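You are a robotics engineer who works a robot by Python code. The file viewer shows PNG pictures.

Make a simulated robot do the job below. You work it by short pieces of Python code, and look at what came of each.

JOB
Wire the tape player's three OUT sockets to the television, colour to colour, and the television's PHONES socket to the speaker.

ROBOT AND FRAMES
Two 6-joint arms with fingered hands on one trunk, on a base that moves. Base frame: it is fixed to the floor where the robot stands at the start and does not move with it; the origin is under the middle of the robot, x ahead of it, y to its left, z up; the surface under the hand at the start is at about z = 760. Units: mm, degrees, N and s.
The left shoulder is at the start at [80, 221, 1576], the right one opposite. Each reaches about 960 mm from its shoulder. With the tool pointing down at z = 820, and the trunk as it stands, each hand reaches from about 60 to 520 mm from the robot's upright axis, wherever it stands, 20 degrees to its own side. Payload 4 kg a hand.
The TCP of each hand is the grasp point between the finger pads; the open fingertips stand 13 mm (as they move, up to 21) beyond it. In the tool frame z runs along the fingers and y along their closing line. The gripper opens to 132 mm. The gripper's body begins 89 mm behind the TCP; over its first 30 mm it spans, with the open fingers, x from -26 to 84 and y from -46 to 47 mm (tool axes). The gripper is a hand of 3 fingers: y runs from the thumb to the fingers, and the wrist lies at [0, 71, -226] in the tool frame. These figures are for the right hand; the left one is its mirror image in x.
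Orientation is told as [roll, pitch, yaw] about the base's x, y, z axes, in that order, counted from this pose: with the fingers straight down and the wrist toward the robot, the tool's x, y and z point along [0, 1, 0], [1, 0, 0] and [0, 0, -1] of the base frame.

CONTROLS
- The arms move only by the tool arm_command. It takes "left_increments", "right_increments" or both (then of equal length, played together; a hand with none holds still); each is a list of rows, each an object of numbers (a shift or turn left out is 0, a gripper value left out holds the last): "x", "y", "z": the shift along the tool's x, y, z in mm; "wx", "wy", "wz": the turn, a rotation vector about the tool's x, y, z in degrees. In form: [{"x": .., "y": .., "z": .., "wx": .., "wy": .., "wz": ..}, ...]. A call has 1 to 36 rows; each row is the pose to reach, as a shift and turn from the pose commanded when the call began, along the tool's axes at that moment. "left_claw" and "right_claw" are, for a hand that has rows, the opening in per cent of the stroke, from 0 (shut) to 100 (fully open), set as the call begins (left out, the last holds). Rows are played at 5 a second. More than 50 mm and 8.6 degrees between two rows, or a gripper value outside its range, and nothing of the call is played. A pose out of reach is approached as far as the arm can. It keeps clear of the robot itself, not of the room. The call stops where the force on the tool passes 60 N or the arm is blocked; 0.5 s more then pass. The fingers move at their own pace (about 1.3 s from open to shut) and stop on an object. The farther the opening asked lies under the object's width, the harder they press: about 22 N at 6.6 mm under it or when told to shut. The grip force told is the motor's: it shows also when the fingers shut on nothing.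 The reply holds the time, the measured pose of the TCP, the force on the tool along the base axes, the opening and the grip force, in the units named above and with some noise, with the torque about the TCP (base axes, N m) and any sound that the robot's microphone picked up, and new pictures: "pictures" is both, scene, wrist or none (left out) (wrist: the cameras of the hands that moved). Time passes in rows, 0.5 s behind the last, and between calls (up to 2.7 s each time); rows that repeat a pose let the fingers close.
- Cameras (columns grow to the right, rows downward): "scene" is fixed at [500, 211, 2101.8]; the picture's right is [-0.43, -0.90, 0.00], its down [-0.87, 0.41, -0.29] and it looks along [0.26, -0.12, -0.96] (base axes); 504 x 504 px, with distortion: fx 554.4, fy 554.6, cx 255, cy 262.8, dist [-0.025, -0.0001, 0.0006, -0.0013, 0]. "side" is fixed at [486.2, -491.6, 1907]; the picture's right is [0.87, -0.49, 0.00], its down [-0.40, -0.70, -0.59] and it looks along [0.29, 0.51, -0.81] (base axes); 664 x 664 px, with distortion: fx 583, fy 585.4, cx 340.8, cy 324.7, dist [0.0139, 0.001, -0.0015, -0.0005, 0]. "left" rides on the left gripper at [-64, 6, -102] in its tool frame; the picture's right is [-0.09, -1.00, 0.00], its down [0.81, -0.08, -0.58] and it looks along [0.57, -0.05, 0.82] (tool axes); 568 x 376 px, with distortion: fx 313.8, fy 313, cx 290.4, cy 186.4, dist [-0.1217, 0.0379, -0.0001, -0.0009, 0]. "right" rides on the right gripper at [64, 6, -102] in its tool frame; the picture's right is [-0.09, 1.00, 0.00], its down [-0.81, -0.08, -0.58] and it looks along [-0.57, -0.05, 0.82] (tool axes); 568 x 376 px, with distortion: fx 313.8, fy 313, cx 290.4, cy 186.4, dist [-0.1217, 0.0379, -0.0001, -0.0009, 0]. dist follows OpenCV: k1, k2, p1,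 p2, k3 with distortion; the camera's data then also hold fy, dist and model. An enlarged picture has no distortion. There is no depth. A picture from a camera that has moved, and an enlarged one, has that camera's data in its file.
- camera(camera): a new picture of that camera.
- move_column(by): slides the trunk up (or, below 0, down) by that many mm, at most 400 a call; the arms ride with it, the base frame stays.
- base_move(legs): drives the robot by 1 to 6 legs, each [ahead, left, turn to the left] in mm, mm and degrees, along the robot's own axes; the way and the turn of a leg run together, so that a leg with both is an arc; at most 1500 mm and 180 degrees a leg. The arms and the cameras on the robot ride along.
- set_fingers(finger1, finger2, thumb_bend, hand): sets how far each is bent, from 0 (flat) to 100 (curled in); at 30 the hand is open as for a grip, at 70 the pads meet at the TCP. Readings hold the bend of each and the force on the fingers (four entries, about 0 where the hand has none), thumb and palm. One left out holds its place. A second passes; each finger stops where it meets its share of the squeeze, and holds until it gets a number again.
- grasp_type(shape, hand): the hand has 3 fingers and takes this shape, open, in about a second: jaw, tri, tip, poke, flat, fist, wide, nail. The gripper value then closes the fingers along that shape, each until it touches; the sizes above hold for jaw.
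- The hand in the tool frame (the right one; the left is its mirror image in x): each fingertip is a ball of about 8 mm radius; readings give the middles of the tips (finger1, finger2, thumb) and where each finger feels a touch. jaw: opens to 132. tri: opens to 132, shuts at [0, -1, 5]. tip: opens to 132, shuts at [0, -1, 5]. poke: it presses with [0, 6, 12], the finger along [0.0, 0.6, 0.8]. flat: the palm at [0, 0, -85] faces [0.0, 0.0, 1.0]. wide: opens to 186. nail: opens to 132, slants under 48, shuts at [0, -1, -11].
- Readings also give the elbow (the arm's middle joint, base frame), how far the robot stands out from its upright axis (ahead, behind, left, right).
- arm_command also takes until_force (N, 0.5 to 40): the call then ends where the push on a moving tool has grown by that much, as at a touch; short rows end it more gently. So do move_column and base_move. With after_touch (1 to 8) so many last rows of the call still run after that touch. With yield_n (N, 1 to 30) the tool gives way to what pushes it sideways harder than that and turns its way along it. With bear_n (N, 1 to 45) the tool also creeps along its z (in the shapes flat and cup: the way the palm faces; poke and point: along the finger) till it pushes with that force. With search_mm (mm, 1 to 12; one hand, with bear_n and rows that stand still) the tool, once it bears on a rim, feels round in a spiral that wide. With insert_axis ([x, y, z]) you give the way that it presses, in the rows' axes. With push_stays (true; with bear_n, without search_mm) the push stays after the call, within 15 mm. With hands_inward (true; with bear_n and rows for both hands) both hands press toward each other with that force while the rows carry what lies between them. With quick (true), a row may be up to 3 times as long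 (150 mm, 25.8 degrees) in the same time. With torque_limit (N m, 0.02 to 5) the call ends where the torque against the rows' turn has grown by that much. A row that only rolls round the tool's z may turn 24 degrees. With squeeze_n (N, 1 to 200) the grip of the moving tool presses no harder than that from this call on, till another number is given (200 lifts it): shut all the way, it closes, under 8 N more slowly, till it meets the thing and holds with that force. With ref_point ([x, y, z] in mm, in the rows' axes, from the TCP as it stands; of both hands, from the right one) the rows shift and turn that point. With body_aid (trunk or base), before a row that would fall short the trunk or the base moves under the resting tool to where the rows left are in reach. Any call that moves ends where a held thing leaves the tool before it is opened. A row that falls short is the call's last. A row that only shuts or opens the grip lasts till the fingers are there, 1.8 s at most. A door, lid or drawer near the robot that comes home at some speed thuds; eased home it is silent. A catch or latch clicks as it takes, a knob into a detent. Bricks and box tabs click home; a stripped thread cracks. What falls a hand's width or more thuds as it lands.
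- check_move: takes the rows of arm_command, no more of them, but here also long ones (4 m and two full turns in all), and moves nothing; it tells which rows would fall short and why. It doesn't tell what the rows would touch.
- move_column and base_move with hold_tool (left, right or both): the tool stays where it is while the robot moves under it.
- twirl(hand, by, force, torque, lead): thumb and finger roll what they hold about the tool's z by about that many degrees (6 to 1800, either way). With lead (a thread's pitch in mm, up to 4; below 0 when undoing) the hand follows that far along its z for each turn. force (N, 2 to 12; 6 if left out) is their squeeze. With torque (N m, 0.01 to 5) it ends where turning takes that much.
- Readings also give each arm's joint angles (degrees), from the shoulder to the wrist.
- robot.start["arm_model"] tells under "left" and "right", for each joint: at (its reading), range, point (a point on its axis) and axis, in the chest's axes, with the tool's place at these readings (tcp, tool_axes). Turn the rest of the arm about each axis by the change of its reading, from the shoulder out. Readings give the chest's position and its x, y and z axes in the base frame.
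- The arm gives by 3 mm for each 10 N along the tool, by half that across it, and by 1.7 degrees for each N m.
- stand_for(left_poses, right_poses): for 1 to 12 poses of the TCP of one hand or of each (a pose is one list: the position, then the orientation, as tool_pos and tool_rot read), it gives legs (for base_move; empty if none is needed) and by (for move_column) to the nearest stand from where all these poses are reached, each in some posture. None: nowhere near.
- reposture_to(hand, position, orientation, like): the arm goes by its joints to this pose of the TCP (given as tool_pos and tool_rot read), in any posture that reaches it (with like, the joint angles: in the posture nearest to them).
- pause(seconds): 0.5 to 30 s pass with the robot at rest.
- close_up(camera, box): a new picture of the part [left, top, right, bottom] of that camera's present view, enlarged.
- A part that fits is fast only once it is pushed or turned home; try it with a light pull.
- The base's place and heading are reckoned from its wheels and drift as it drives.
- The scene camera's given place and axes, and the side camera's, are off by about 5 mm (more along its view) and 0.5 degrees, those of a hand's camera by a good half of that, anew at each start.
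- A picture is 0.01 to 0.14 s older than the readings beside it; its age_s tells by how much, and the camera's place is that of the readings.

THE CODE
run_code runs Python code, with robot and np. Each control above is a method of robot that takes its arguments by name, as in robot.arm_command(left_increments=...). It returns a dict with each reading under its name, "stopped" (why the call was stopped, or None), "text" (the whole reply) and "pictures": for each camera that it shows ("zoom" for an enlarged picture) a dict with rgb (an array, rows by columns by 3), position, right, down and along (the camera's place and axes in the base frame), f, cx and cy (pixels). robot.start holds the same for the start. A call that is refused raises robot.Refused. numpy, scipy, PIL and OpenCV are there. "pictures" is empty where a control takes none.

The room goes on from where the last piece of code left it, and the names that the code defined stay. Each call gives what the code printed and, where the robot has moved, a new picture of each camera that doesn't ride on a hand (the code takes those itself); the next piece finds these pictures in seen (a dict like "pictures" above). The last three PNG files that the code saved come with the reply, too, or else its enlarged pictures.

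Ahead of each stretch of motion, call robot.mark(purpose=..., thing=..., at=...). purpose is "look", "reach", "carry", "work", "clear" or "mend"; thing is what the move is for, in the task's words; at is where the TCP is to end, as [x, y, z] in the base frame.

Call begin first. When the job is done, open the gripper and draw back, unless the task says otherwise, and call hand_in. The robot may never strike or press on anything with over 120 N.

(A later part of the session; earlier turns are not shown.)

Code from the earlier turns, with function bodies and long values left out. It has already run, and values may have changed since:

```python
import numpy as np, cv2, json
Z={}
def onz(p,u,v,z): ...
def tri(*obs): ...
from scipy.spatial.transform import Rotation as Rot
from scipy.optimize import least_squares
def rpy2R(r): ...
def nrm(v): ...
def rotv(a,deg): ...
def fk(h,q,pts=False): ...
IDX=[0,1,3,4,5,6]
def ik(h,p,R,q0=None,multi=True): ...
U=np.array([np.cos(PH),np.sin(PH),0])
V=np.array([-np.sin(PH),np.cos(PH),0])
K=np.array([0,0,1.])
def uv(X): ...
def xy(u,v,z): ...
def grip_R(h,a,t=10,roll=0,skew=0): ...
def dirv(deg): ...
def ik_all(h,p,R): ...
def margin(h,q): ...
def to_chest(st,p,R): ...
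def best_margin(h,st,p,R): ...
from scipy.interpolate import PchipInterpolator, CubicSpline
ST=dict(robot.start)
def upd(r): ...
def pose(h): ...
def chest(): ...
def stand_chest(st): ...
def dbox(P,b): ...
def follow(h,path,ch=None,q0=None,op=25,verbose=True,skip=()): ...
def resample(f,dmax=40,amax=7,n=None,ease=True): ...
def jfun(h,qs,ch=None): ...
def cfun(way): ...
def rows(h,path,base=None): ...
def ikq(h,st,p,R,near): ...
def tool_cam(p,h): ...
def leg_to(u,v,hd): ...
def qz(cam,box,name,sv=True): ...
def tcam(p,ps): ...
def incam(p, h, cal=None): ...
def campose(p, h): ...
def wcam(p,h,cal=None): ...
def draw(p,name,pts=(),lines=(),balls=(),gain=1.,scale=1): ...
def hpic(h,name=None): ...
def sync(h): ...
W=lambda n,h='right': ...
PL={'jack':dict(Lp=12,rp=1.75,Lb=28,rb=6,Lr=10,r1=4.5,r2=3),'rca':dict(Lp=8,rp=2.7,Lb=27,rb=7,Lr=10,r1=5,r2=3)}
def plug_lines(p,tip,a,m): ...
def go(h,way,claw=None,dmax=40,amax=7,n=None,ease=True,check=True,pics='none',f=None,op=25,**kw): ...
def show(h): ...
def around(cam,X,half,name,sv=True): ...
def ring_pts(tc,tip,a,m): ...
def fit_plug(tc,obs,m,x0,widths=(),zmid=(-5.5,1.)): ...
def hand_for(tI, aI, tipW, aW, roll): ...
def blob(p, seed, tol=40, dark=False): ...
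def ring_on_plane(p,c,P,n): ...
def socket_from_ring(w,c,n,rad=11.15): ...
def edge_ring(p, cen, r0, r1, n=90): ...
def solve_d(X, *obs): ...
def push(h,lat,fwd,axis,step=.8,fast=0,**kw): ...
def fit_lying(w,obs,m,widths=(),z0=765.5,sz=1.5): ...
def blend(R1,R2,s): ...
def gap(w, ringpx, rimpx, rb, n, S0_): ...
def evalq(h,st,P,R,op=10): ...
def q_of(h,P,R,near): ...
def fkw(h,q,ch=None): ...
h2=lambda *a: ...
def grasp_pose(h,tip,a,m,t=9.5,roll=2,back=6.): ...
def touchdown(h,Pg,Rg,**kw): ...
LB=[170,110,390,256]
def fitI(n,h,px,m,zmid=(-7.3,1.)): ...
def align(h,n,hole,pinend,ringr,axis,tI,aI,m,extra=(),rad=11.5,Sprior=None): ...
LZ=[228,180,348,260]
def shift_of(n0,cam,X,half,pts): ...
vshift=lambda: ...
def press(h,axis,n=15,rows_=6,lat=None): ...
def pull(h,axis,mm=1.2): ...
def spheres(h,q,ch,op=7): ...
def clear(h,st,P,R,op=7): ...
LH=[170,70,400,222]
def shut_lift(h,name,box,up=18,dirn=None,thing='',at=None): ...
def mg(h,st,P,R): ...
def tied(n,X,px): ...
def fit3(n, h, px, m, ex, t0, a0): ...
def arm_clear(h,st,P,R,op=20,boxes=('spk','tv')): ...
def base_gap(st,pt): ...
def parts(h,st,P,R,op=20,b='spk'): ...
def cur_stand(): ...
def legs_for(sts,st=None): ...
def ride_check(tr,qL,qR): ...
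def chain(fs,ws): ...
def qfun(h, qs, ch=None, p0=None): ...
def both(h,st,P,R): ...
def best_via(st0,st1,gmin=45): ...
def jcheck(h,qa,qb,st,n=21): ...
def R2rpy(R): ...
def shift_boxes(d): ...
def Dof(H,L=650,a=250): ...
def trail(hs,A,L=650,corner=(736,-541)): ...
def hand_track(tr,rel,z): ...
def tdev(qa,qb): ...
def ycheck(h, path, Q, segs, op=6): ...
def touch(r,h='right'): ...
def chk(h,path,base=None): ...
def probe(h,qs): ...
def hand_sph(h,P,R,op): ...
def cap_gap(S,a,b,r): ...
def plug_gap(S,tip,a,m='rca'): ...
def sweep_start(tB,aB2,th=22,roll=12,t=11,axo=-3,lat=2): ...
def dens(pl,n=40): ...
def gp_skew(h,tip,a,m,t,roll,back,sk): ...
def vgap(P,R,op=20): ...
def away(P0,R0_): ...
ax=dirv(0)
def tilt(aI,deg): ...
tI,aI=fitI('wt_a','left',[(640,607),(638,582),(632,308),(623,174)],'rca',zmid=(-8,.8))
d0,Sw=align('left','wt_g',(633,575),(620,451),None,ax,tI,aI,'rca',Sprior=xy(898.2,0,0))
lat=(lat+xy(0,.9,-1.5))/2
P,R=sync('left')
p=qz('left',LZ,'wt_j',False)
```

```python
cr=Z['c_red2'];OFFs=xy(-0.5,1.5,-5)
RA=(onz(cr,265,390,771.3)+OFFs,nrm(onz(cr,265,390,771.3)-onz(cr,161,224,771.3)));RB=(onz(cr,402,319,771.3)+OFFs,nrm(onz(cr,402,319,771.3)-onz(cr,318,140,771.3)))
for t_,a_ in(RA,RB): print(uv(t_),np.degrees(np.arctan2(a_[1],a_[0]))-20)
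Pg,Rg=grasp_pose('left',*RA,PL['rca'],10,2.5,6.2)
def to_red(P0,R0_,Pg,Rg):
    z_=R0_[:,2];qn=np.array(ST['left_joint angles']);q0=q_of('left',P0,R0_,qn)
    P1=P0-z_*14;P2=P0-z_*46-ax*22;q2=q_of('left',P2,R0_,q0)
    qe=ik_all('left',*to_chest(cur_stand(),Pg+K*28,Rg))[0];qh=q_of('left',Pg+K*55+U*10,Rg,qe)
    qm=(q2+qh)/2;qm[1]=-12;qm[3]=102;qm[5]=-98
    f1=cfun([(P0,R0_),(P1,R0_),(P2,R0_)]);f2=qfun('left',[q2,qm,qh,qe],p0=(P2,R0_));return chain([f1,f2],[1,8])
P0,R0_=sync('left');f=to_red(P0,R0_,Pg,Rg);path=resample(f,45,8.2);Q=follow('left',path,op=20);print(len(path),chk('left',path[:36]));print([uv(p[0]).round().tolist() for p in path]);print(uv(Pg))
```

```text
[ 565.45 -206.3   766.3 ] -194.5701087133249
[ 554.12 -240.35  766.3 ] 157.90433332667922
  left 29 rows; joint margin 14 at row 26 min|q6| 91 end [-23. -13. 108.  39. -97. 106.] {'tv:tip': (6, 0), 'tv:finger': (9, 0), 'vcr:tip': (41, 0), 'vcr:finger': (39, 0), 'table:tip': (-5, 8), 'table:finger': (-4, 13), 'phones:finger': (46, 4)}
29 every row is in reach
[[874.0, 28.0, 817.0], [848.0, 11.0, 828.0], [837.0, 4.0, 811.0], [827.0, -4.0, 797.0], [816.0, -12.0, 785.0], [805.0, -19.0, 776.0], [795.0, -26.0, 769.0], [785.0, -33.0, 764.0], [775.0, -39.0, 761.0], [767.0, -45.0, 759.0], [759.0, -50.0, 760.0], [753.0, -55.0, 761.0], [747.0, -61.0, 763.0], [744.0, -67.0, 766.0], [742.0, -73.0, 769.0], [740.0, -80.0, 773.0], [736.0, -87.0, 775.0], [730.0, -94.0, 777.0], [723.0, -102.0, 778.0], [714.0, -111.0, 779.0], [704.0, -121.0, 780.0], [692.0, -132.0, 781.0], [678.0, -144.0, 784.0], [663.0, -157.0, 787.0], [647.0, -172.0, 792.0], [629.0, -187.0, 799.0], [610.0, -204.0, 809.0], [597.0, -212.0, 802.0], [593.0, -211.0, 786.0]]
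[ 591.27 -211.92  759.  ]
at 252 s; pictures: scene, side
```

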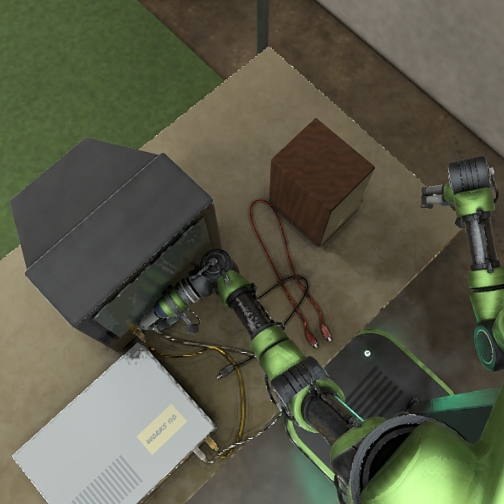

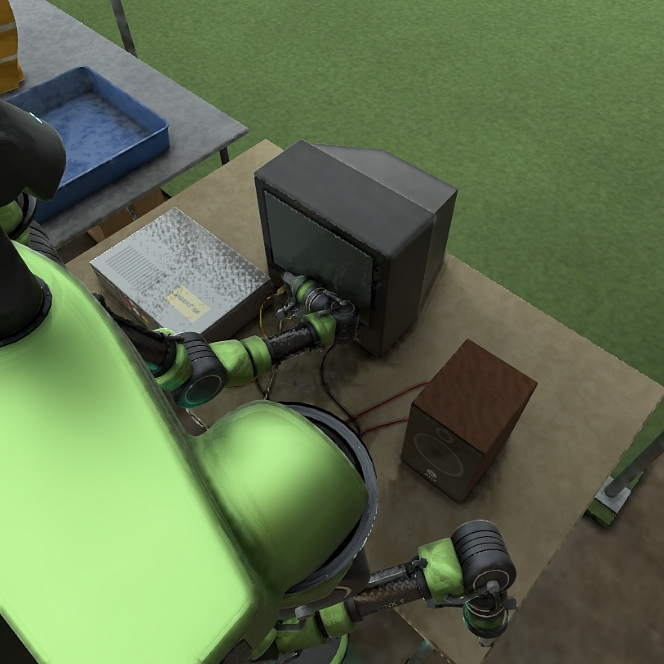

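```python
def hfun(h,pts,ts,ws,tw,Ra,Rb,q0,ch=None):
    # TCP along pts at times ts; wrist joints along ws at times tw; ends tied to Ra and Rb
    ch=ch or chest();sp=PchipInterpolator(ts,np.array(pts));sw=PchipInterpolator(tw,np.array(ws,float));q=np.array(q0,float);Rs=[];S=np.linspace(0,1,61)
    for s in S:
        def res(x):
            qq=q.copy();qq[[0,1,3]]=x;qq[4:]=sw(s);return fkw(h,qq,ch)[0]-sp(s)
        x=least_squares(res,q[[0,1,3]]).x;q[[0,1,3]]=x;q[4:]=sw(s);Rs.append(fkw(h,q,ch)[1])
    from scipy.spatial.transform import Slerp
    sl=Slerp(S,Rot.from_matrix(np.array(Rs)));da=Rot.from_matrix(Ra@Rs[0].T).as_rotvec();db=Rot.from_matrix(Rb@Rs[-1].T).as_rotvec()
    return lambda s:(sp(s),Rot.from_rotvec(da*(1-s)+db*s).as_matrix()@sl(min(1,max(0,s))).as_matrix())
def to_red(P0,R0_,Pg,Rg,mid=None):
    z_=R0_[:,2];qn=np.array(ST['left_joint angles']);q0=q_of('left',P0,R0_,qn)
    P1=P0-z_*14;P2=P0-z_*40-ax*16;q2=q_of('left',P2,R0_,q0);qe=ik_all('left',*to_chest(cur_stand(),Pg+K*28,Rg))[0]
    wm=(q2[4:]+qe[4:])/2;wm[1]=-102
    f2=hfun('left',[P2,xy(815,-15,850),xy(715,-115,855),Pg+K*62+U*22+V*14,Pg+K*28],[0,.15,.5,.88,1],[q2[4:],wm,qe[4:]],[0,.5,1],R0_,Rg,q2)
    return chain([cfun([(P0,R0_),(P1,R0_),(P2,R0_)]),f2],[1,8])
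f=to_red(P0,R0_,Pg,Rg);path=resample(f,42,8.2);Q=follow('left',path,op=20);print(len(path),chk('left',path[:36]));print([uv(p[0]).round().tolist() for p in path]);print(Q[::3][:,IDX].round().tolist())
```

```text
left 30 rows; joint margin 13 at row 15 min|q6| 90 end [-23. -13. 109.  39. -97. 107.] {'tv:tip': (5, 0), 'tv:finger': (8, 0), 'vcr:tip': (40, 0), 'vcr:finger': (38, 0), 'table:tip': (28, 29), 'table:finger': (35, 0)}
30 every row is in reach
[[875.0, 29.0, 816.0], [855.0, 16.0, 831.0], [848.0, 11.0, 835.0], [841.0, 5.0, 840.0], [833.0, -1.0, 844.0], [824.0, -7.0, 848.0], [815.0, -15.0, 850.0], [805.0, -24.0, 851.0], [794.0, -34.0, 852.0], [783.0, -46.0, 853.0], [771.0, -58.0, 853.0], [759.0, -71.0, 854.0], [746.0, -84.0, 855.0], [734.0, -97.0, 855.0], [721.0, -109.0, 855.0], [709.0, -120.0, 855.0], [696.0, -132.0, 854.0], [684.0, -143.0, 851.0], [671.0, -153.0, 848.0], [659.0, -163.0, 844.0], [648.0, -172.0, 840.0], [638.0, -180.0, 835.0], [628.0, -187.0, 830.0], [620.0, -193.0, 825.0], [613.0, -198.0, 820.0], [606.0, -203.0, 814.0], [601.0, -206.0, 805.0], [596.0, -209.0, 796.0], [593.0, -211.0, 790.0], [591.0, -212.0, 787.0]]
[[-15.0, 17.0, 63.0, -81.0, -90.0, -77.0], [-17.0, 6.0, 84.0, -73.0, -95.0, -69.0], [-18.0, -2.0, 99.0, -62.0, -97.0, -52.0], [-20.0, -10.0, 109.0, -49.0, -100.0, -31.0], [-24.0, -16.0, 116.0, -34.0, -101.0, -8.0], [-29.0, -20.0, 121.0, -18.0, -102.0, 17.0], [-32.0, -21.0, 124.0, -2.0, -102.0, 42.0], [-33.0, -20.0, 123.0, 12.0, -101.0, 65.0], [-30.0, -18.0, 120.0, 25.0, -100.0, 85.0], [-25.0, -14.0, 112.0, 36.0, -98.0, 101.0]]
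at 252 s; pictures: scene, side
```

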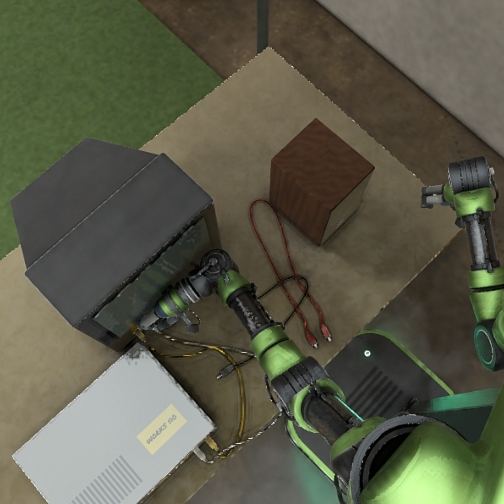

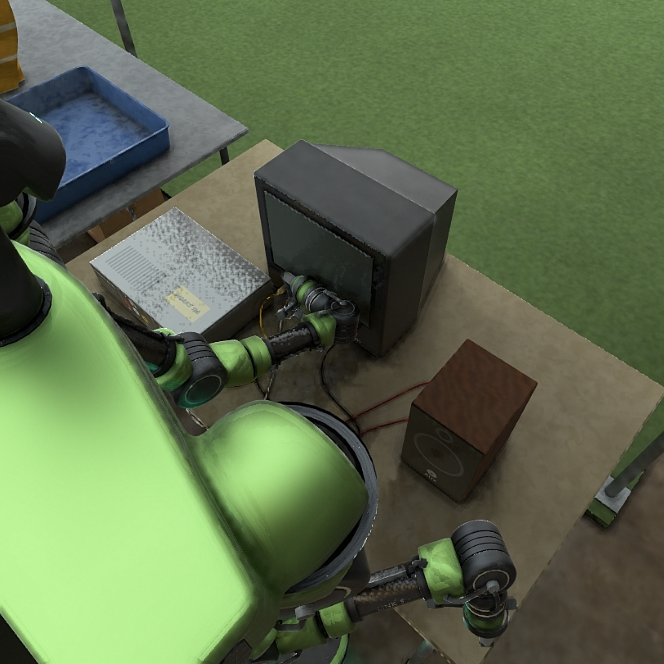

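```python
robot.mark(purpose='clear',thing='white plug in the television L socket',at=[float(x) for x in P0-R0_[:,2]*40])
r=upd(robot.arm_command(left_increments=[{}],left_claw=15));show('left')
P0,R0_=sync('left');f=to_red(P0,R0_,Pg,Rg)
robot.mark(purpose='reach',thing='red plug',at=[float(x) for x in Pg])
r=go('left',[],f=f,dmax=42,amax=8.2,check=False)
p=qz('left',LH,'ra_h',False);draw(p,'o.png',gain=1.2,scale=2)
qz('scene',[110,250,350,490],'c_a')
```

```text
left uv [879.65  38.89 796.9 ] rpy [2.7, 40.8, -80.3] F [0.09 0.82 0.2 ] M [-0.01  0.    0.03] open 20.2 grip 0.2 q [-13.4, 17.8, 0.0, 58.1, -80.9, -88.6, -73.8]
   tips [[-11.2, 16.9, -11.9], [11.8, 18.1, -11.1], [0.1, -19.2, -11.1]] ff [0.0, 0.0, 0.1, 0.0, 0.0, 0.1] stopped 
left uv [ 591.01 -212.66  786.4 ] rpy [9.8, -2.6, 95.6] F [0.15 1.01 0.  ] M [ 0.03 -0.   -0.02] open 20.3 grip 0.0 q [-23.6, -13.4, 0.0, 109.2, 38.8, -96.4, 107.0]
   tips [[-11.6, 18.2, -11.7], [11.8, 18.1, -11.1], [0.1, -19.2, -11.1]] ff [0.1, 0.0, 0.1, 0.0, 0.0, 0.0] stopped 
   []
at 260 s; pictures: scene, side, o.png, c_a.png
```

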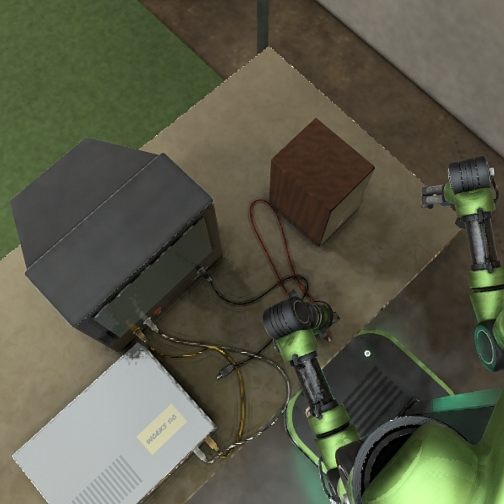

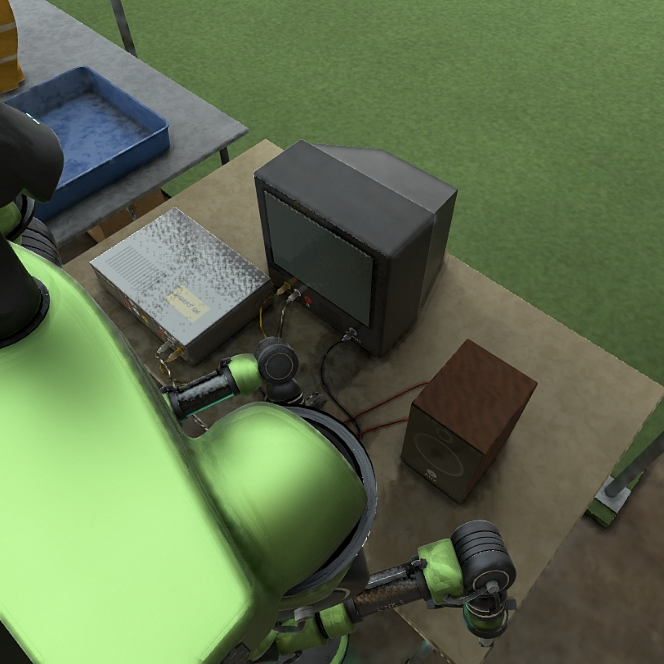

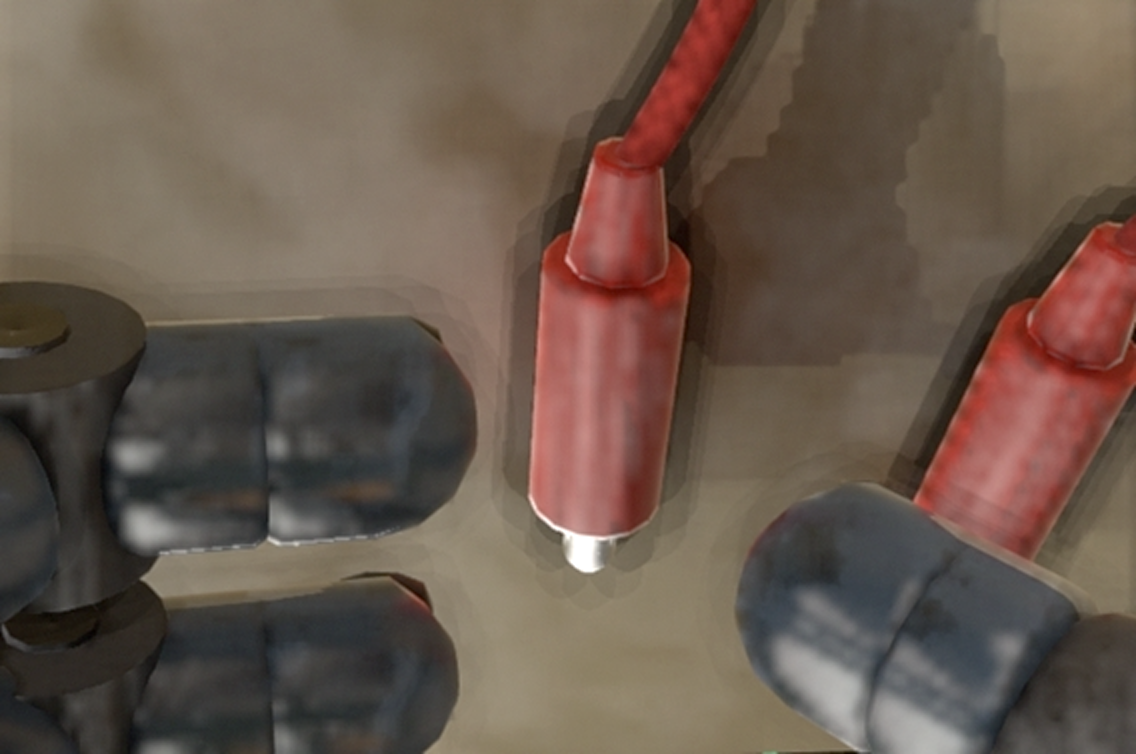

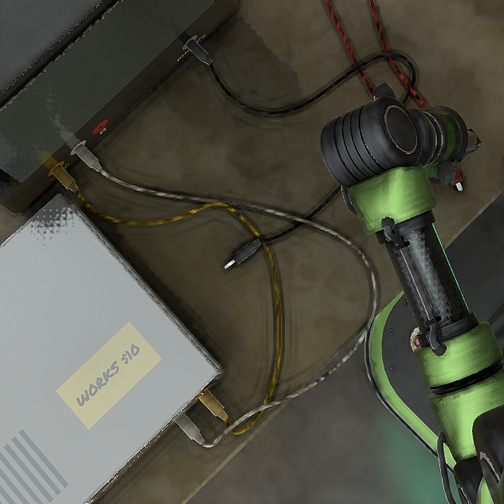

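```python
w=W('ra_h','left');tA,aA=fit_lying(w,[h2(586,573),h2(592,538),h2(616,289),h2(628,170)],PL['rca'],z0=766.3,sz=.7)
bB=onz(w,*h2(1080,338),766.5);tBn=bB+RB[1]*36.9;print('neighbour tip',uv(tBn))
for roll in(2.5,1.5):
    Pg,Rg=grasp_pose('left',tA,aA,PL['rca'],10,roll,6.2);S=hand_sph('left',Pg,Rg,20);print(roll,plug_gap(S,tBn,RB[1]),(Rg.T@(tBn-RB[1]*24-Pg)).round(1))
```

```text
tip [ 564.85 -205.58  767.3 ] dir -193.5 res [ 0.5 -0.8 -0.3 -1.3  0.   0.  -0.1  1.4  1.4]
neighbour tip [ 552.99 -239.93  766.5 ]
2.5 -2.6159228287711613 [  7.7 -40.4  -8.1]
1.5 -1.9242448646908503 [  7.6 -40.4  -7.4]
at 260 s; pictures: none, as the robot has not moved
```

```python
Pg,Rg=grasp_pose('left',tA,aA,PL['rca'],10,2.2,6.4)
touchdown('left',Pg,Rg)
p=qz('left',LB,'ra_d',False);draw(incam(p,'left'),'o.png',gain=1.2,scale=2)
```

```text
left uv [ 590.56 -212.71  760.2 ] rpy [9.7, -2.4, 96.1] F [ 0.5  -1.25  1.4 ] M [-0.04 -0.02 -0.02] open 19.8 grip 0.0 q [-23.3, -13.4, 0.0, 104.8, 38.6, -92.9, 104.4]
   tips [[-11.6, 18.2, -11.7], [11.8, 18.1, -11.1], [0.1, -19.2, -11.1]] ff [0.0, 0.1, 0.0, 0.0, 1.2, 0.0] stopped stopped in row 9 (left hand): the force on the tool changed by as much as was asked; the commanded pose now lies on the row's line, as far along as th
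   ['left_touch: [-, -, [-5.4, -17.5, -1.0]]']
left uv [ 590.46 -212.99  759.8 ] rpy [9.7, -2.4, 96.1] F [-0.37 -1.89  5.  ] M [-0.07  0.01 -0.03] open 19.8 grip 0.0 q [-23.3, -13.4, 0.0, 104.7, 38.7, -92.8, 104.3]
   tips [[-11.6, 18.2, -11.7], [11.8, 18.1, -11.1], [0.1, -19.2, -11.1]] ff [0.0, 0.1, 0.0, 0.1, 5.0, 0.0] stopped 
   ['left_mean force: [0.01, -0.9, 2.91]', 'left_touch: [-, -, [-5.3, -17.1, -1.7]]']
[ 592.05 -213.58  759.53]
at 263 s; pictures: scene, side, o.png
```

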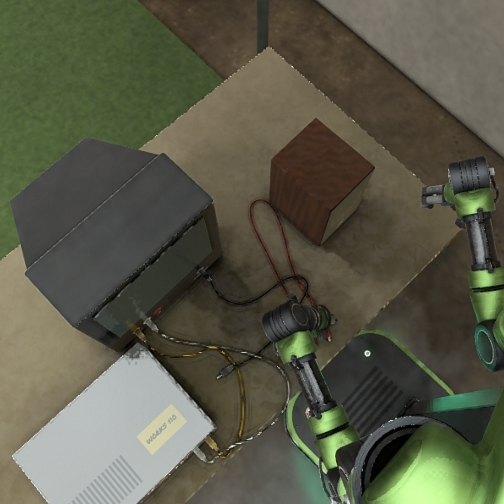

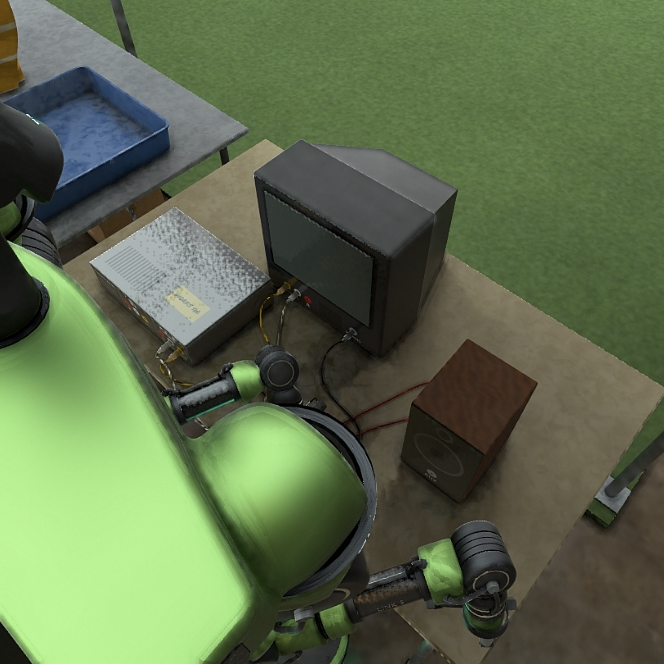

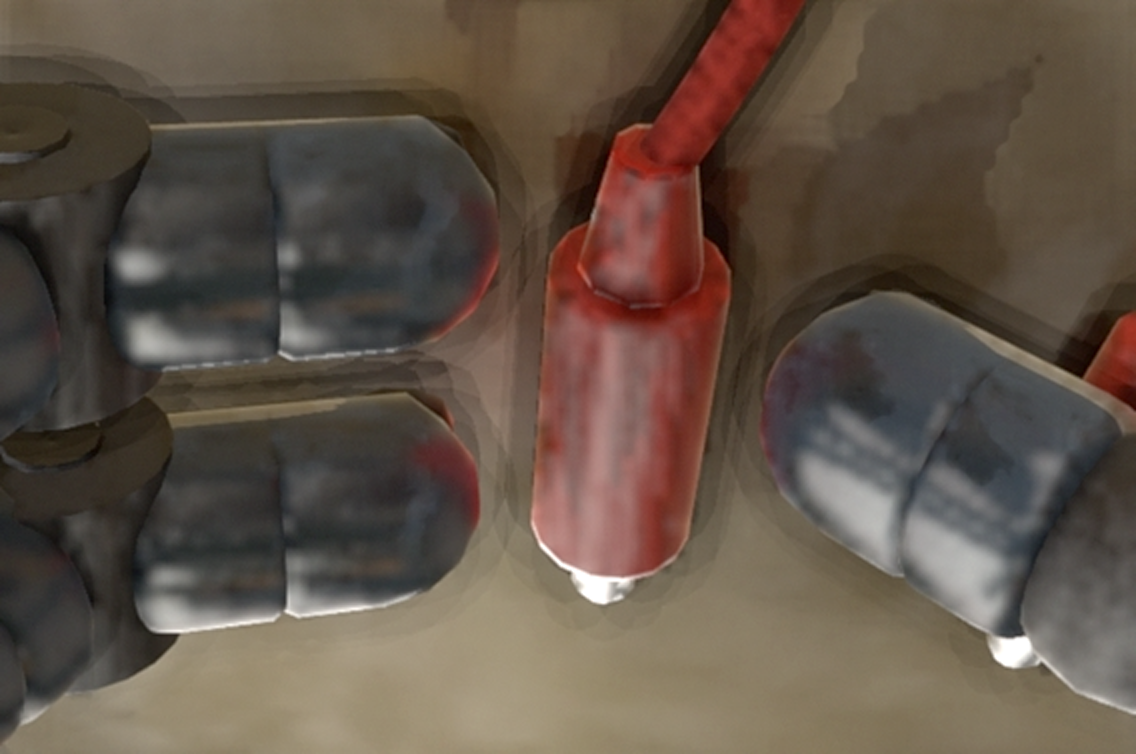

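```python
t_,a_=fitI('ra_d','left',[(603,604),(607,578),(640,305),(655,177)],'rca',zmid=(-7.5,1.))
SR=xy(897,3.5,805.3)
shut_lift('left','ra_g',LB,up=20,dirn=V*4+U*3,thing='red plug to the television R socket',at=hand_for(tI,aI,SR+ax*10,U,40)[0])
```

```text
tip [27.58 -0.78 -3.13] nose-down 8.9 yaw -0.5 mid [ 0.   -0.55 -7.47] res [ 0.1  0.4 -0.1 -0.7 -0.2  0.9  0.2 -0.5  0. ]
   front finger 6.4 behind the face; rear finger 3.5 beyond the rim
left uv [ 590.56 -211.54  757.  ] rpy [9.8, -2.1, 96.1] F [-0.55 -0.33  4.6 ] M [ 0.02 -0.08  0.01] open 8.2 grip 22.0 q [-23.0, -13.4, 0.0, 104.3, 38.9, -92.7, 103.9]
   tips [[-12.0, 10.0, -11.4], [11.5, 10.7, -11.4], [-0.2, -9.7, -14.9]] ff [14.5, 8.7, 0.0, 0.0, 17.7, 0.0] stopped 
   ['left_mean force: [-0.18, 0.39, 4.73]', 'left_touch: [[-11.2, 6.7, -7.0], [10.6, 5.2, -6.5], [0.5, -5.5, -11.7]]']
left uv [ 592.77 -207.24  775.6 ] rpy [10.0, -2.0, 96.0] F [-0.19  0.07  0.5 ] M [-0.01  0.03  0.01] open 7.8 grip 21.8 q [-22.1, -13.3, 0.0, 107.3, 39.1, -95.7, 105.2]
   tips [[-12.4, 11.1, -10.7], [11.5, 10.7, -11.4], [-0.2, -9.7, -14.9]] ff [9.8, 8.7, 0.0, 0.0, 16.1, 0.1] stopped 
   ['left_touch: [[-8.5, 6.0, -9.5], [9.8, 5.5, -7.5], [0.9, -4.9, -12.2]]']
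at 267 s; pictures: scene, side, o.png
```

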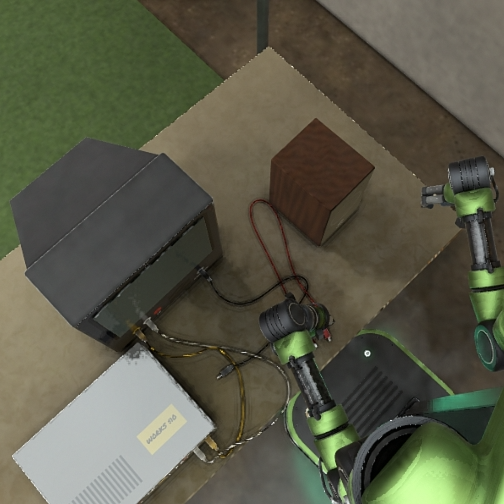

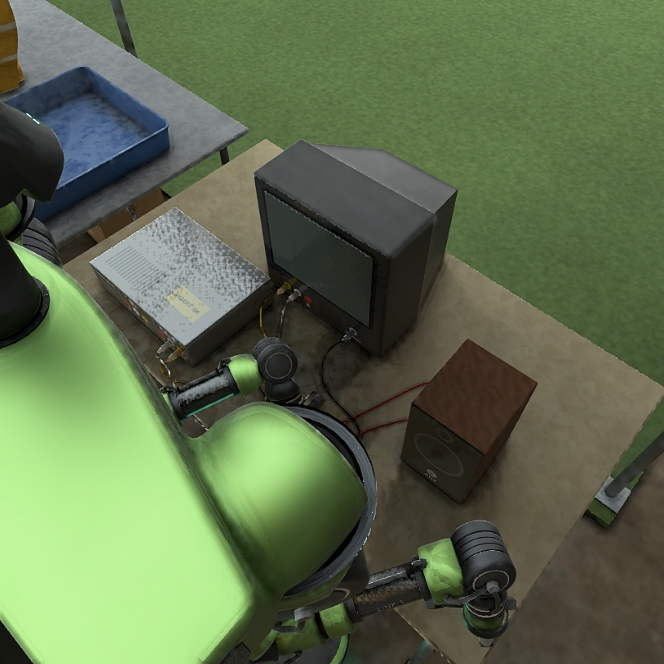

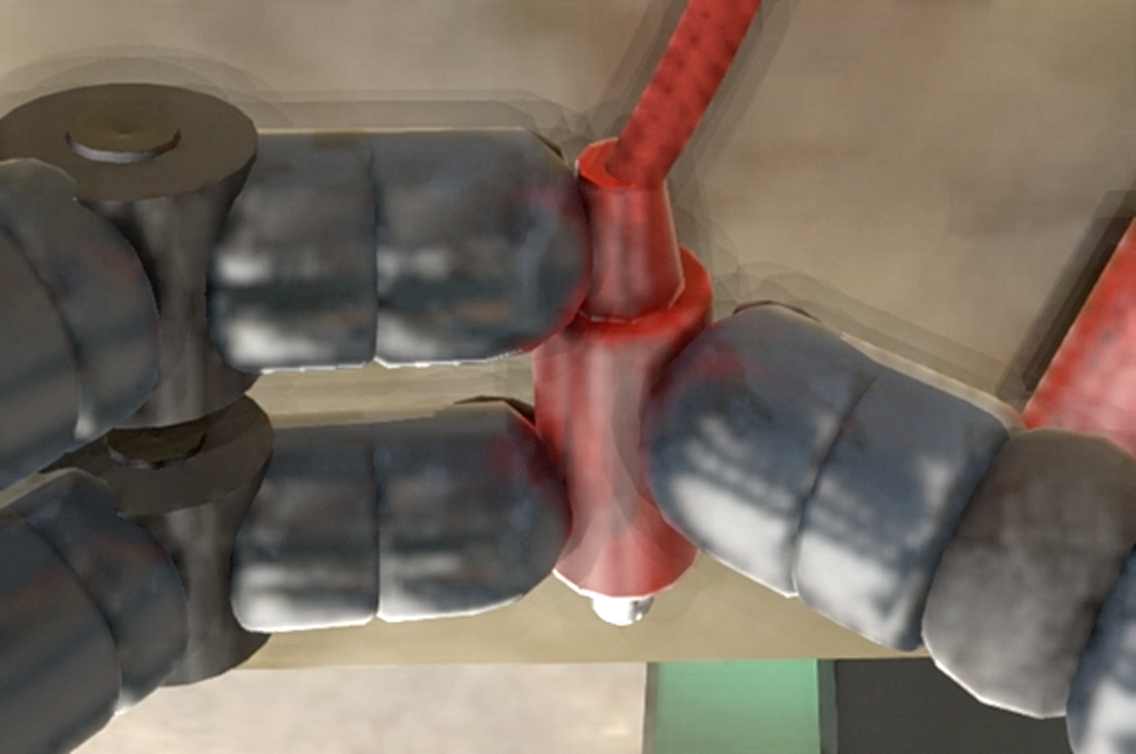

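```python
tI,aI=fitI('ra_g','left',[(622,626),(622,597),(626,321),(619,187)],'rca',zmid=(-8.8,.8))
SR=xy(898.2,3.7,804.6);SW=SR+V*34
for roll in(32,38,44):
    P,R=hand_for(tI,tilt(aI,1.),SR+ax*9.5,ax,roll);print(roll,clear('left',cur_stand(),P,R),[round(float(plug_gap(hand_sph('left',P,R,op),SW+ax*8,ax)),1) for op in(7,20)])
P0,R0_=sync('left');P2,R2=hand_for(tI,tilt(aI,1.),SR-ax*11-V*.5,ax,38)
qn=np.array(ST['left_joint angles']);q0=q_of('left',P0,R0_,qn);Pa=P2-ax*16-V*14+K*8;qa=ik_all('left',*to_chest(cur_stand(),Pa,R2))[0]
wm=(q0[4:]+qa[4:])/2;wm[1]=-103
f=chain([hfun('left',[P0,P0+K*45+U*22+V*16,xy(715,-115,850),xy(808,-40,835),Pa],[0,.14,.5,.85,1],[q0[4:],wm,qa[4:]],[0,.5,1],R0_,R2,q0),cfun([(Pa,R2),(P2,R2)])],[12,1])
path=resample(f,30,7.8);Q=follow('left',path,op=8);print(len(path),chk('left',path[:36]));print([uv(p[0]).round().tolist() for p in path])
```

```text
tip [28.14 -2.39 -5.07] nose-down 7.7 yaw -5.4 mid [ 0.    0.27 -8.87] res [ 0.3  0.2  0.2 -0.2 -1.7 -0.   1.1  0.1 -0.1]
   front finger 7.6 behind the face; rear finger 4.7 beyond the rim
32 [-14  19  60 -72 -90 -74] m24 {'tv': 'palm 2', 'vcr': 'finger 48', 'phones': 'finger 59', 'table': 'finger 24'} [11.7, 8.6]
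38 [-16  21  54 -78 -92 -71] m22 {'tv': 'palm 2', 'vcr': 'finger 55', 'phones': 'finger 54', 'table': 'finger 21'} [13.3, 10.5]
44 [-17  24  46 -82 -95 -67] m20 {'tv': 'palm 2', 'phones': 'palm 44', 'table': 'finger 19'} [14.5, 12.4]
  left 30 rows; joint margin 12 at row 13 min|q6| 94 end [-17.  17.  60. -77. -94. -73.] {'tv:tip': (18, 29), 'tv:finger': (20, 29), 'vcr:finger': (53, 29), 'table:tip': (23, 0), 'table:finger': (22, 29), 'phones:finger': (42, 26)}
30 every row is in reach
[[597.0, -207.0, 781.0], [600.0, -204.0, 791.0], [604.0, -201.0, 802.0], [609.0, -198.0, 811.0], [615.0, -194.0, 819.0], [621.0, -189.0, 824.0], [629.0, -183.0, 829.0], [639.0, -175.0, 833.0], [650.0, -167.0, 838.0], [662.0, -157.0, 842.0], [675.0, -147.0, 845.0], [688.0, -136.0, 848.0], [701.0, -126.0, 849.0], [714.0, -116.0, 850.0], [726.0, -107.0, 850.0], [737.0, -98.0, 849.0], [749.0, -89.0, 848.0], [760.0, -80.0, 846.0], [771.0, -71.0, 844.0], [782.0, -63.0, 842.0], [791.0, -54.0, 840.0], [801.0, -46.0, 837.0], [810.0, -39.0, 834.0], [818.0, -31.0, 830.0], [825.0, -24.0, 825.0], [831.0, -18.0, 819.0], [837.0, -12.0, 813.0], [843.0, -6.0, 807.0], [853.0, 3.0, 801.0], [860.0, 9.0, 797.0]]
at 267 s; pictures: scene, side
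```

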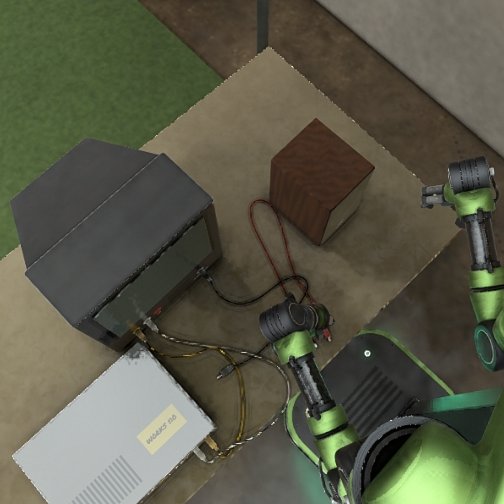

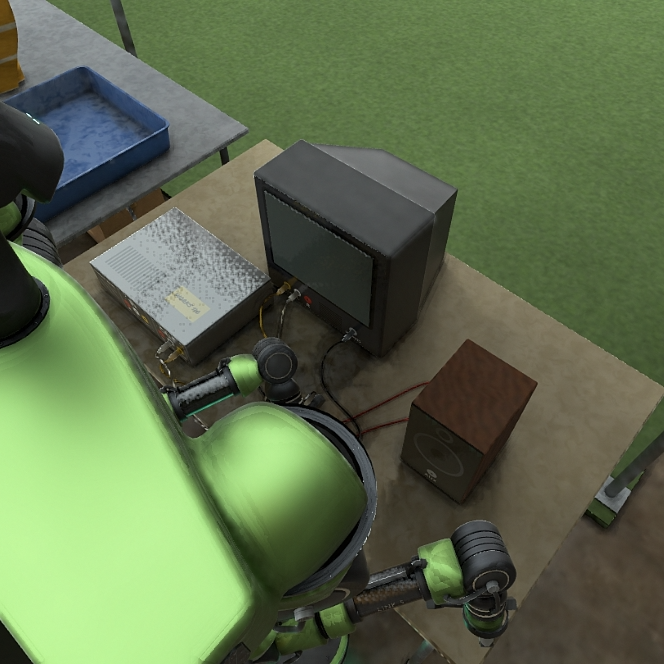

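```python
r=go('left',[],f=f,dmax=30,amax=7.8,check=False)
p=qz('left',LB,'rt_a',False);draw(incam(p,'left'),'o.png',gain=1.3,scale=2)
p=qz('left',LZ,'rt_g',False);draw(p,'o2.png',gain=1.3,scale=2)
around('scene',SR-ax*28+V*12,20,'c_g');around('side',SR-ax*28+V*12,22,'s_g',False)
```

```text
left uv [857.67   8.9  797.5 ] rpy [4.4, 38.9, -76.5] F [ 0.03 -0.22 -0.4 ] M [0.04 0.02 0.02] open 7.6 grip 21.9 q [-17.2, 15.9, 0.0, 61.8, -77.8, -94.5, -73.0]
   tips [[-12.4, 11.1, -10.7], [11.5, 10.7, -11.4], [0.2, -8.8, -15.7]] ff [10.2, 9.1, 0.1, 0.1, 16.2, 0.1] stopped 
   ['left_touch: [[-8.8, 5.6, -8.2], [9.5, 4.4, -6.5], [1.3, -5.3, -10.6]]']
at 273 s; pictures: scene, side, o.png, o2.png, c_g.png
```

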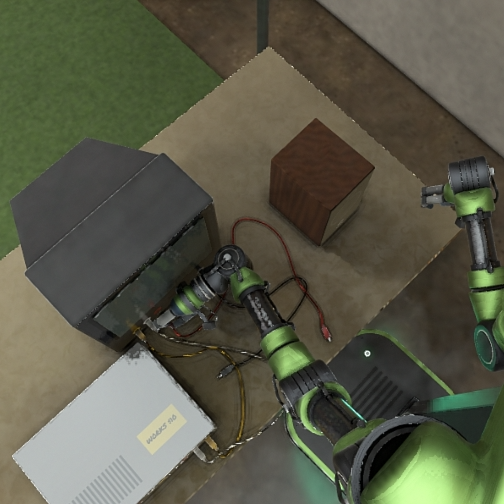

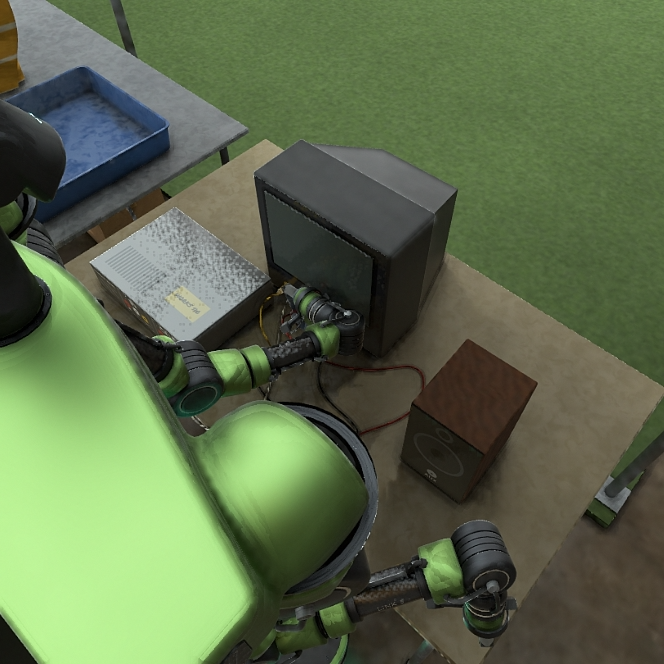

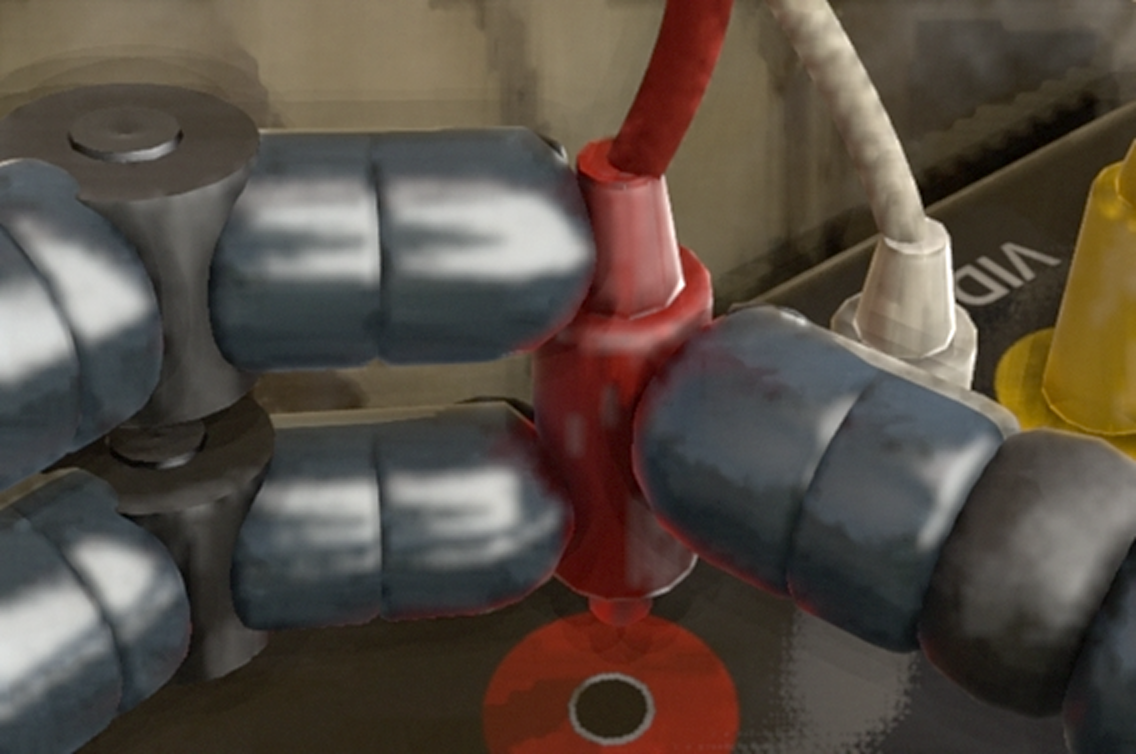

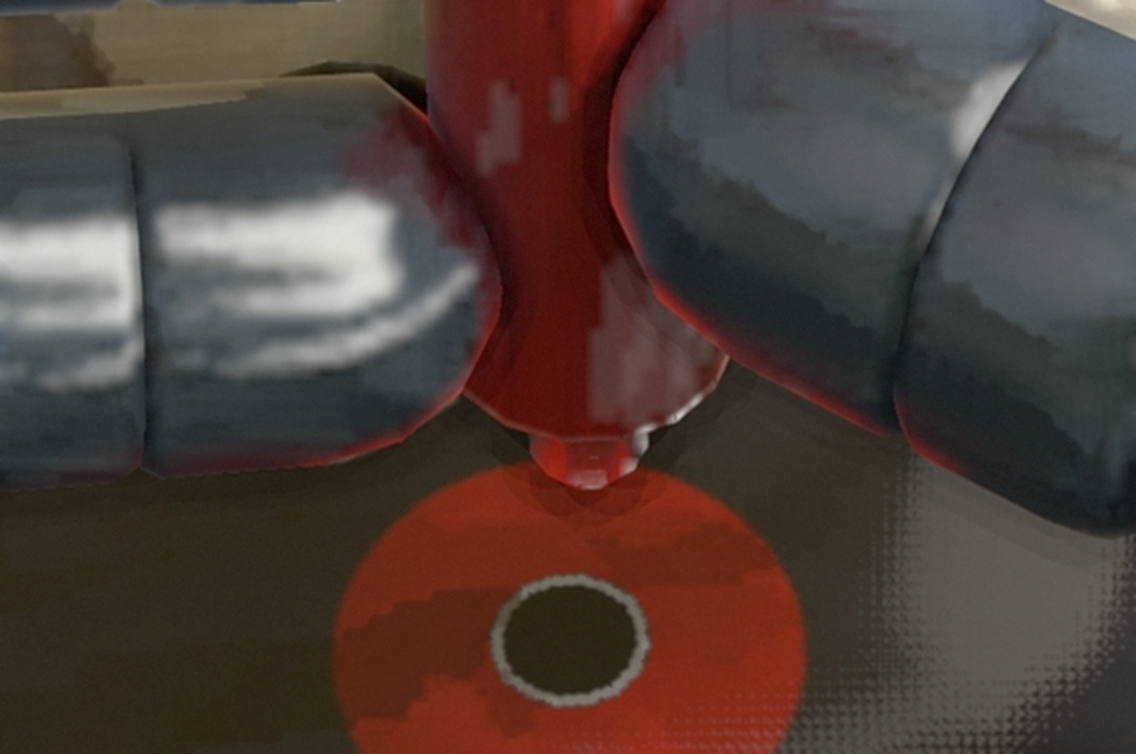

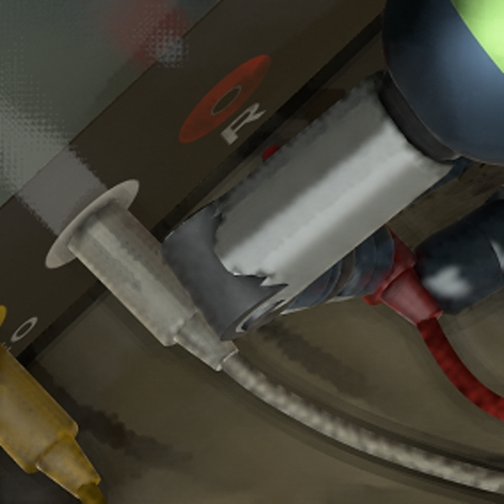

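```python
tI,aI=fitI('rt_a','left',[(621,627),(622,598),(629,318),(619,185)],'rca',zmid=(-8.5,.8))
cg=Z['c_g'];print('rear to go',uv(onz(cg,229,362,810)-V*34-onz(cg,428,320,810)),'tip to hole',uv(onz(cg,226,99,810)-onz(cg,269,149,810)))
Yr,e1=tri(('c_g',229,362),('c_g',229,362)) if False else (0,0)
d0,Sw=align('left','rt_g',(570,640),(590,490),None,ax,tI,aI,'rca',Sprior=xy(898.2,0,0))
P,R=sync('left');print('tip',uv(P+R@tI))
draw(Z['s_g'],'o.png',gain=1.5,scale=1)
```

```text
tip [28.32 -2.39 -5.09] nose-down 7.0 yaw -5.2 mid [ 0.    0.22 -8.58] res [ 0.6  0.4  0.2 -0.6 -2.5  0.4  1.7 -0.2 -0.1]
   front finger 7.7 behind the face; rear finger 4.8 beyond the rim
rear to go [20.64 -2.53  0.  ] tip to hole [12.83 -0.79  0.  ]
socket [898.2    5.02 805.37] fit 0.00 n=0 d by plug fit [14.32 -1.47  0.37] plug axis [ 1.   -0.01  0.02]
depth corr [0. 0.] res [0. 0.] socket [898.2    5.02 805.37] d [14.32 -1.47  0.37]
tip [886.41   6.43 805.08]
at 273 s; pictures: o.png
```

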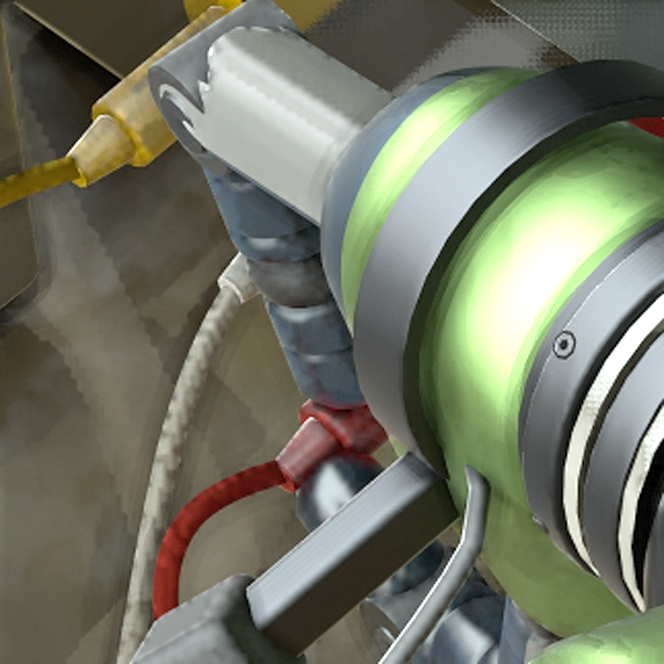

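```python
robot.mark(purpose='work',thing='press the red plug into the television R socket',at=[float(x) for x in P+ax*21])
r=push('left',xy(0,-1.25,.15),14.5+9,ax,step=.7,fast=10.5,until_force=5)
p=qz('left',LZ,'rt_h',False);draw(p,'o.png',gain=1.3,scale=2)
P,R=sync('left');print('tip',uv(P+R@tI))
```

```text
left uv [873.85   8.33 798.  ] rpy [4.5, 38.9, -76.5] F [ 0.36 -0.77 -1.  ] M [-0.01 -0.02 -0.02] open 7.6 grip 22.0 q [-16.8, 18.8, 0.0, 57.8, -77.8, -93.7, -71.9]
   tips [[-12.4, 11.1, -10.7], [11.5, 10.7, -11.4], [0.2, -8.8, -15.7]] ff [10.5, 9.5, 0.1, 0.0, 16.3, 0.1] stopped stopped in row 19 (left hand): the force on the tool changed by as much as was asked; the commanded pose now lies on the row's line, as far along as t
   ['left_touch: [[-8.8, 6.4, -7.7], [8.6, 5.6, -6.4], [1.3, -4.7, -10.8]]']
moved [15.65 -1.62  0.47]
tip [902.03   4.74 805.6 ]
at 277 s; pictures: scene, side, o.png
```

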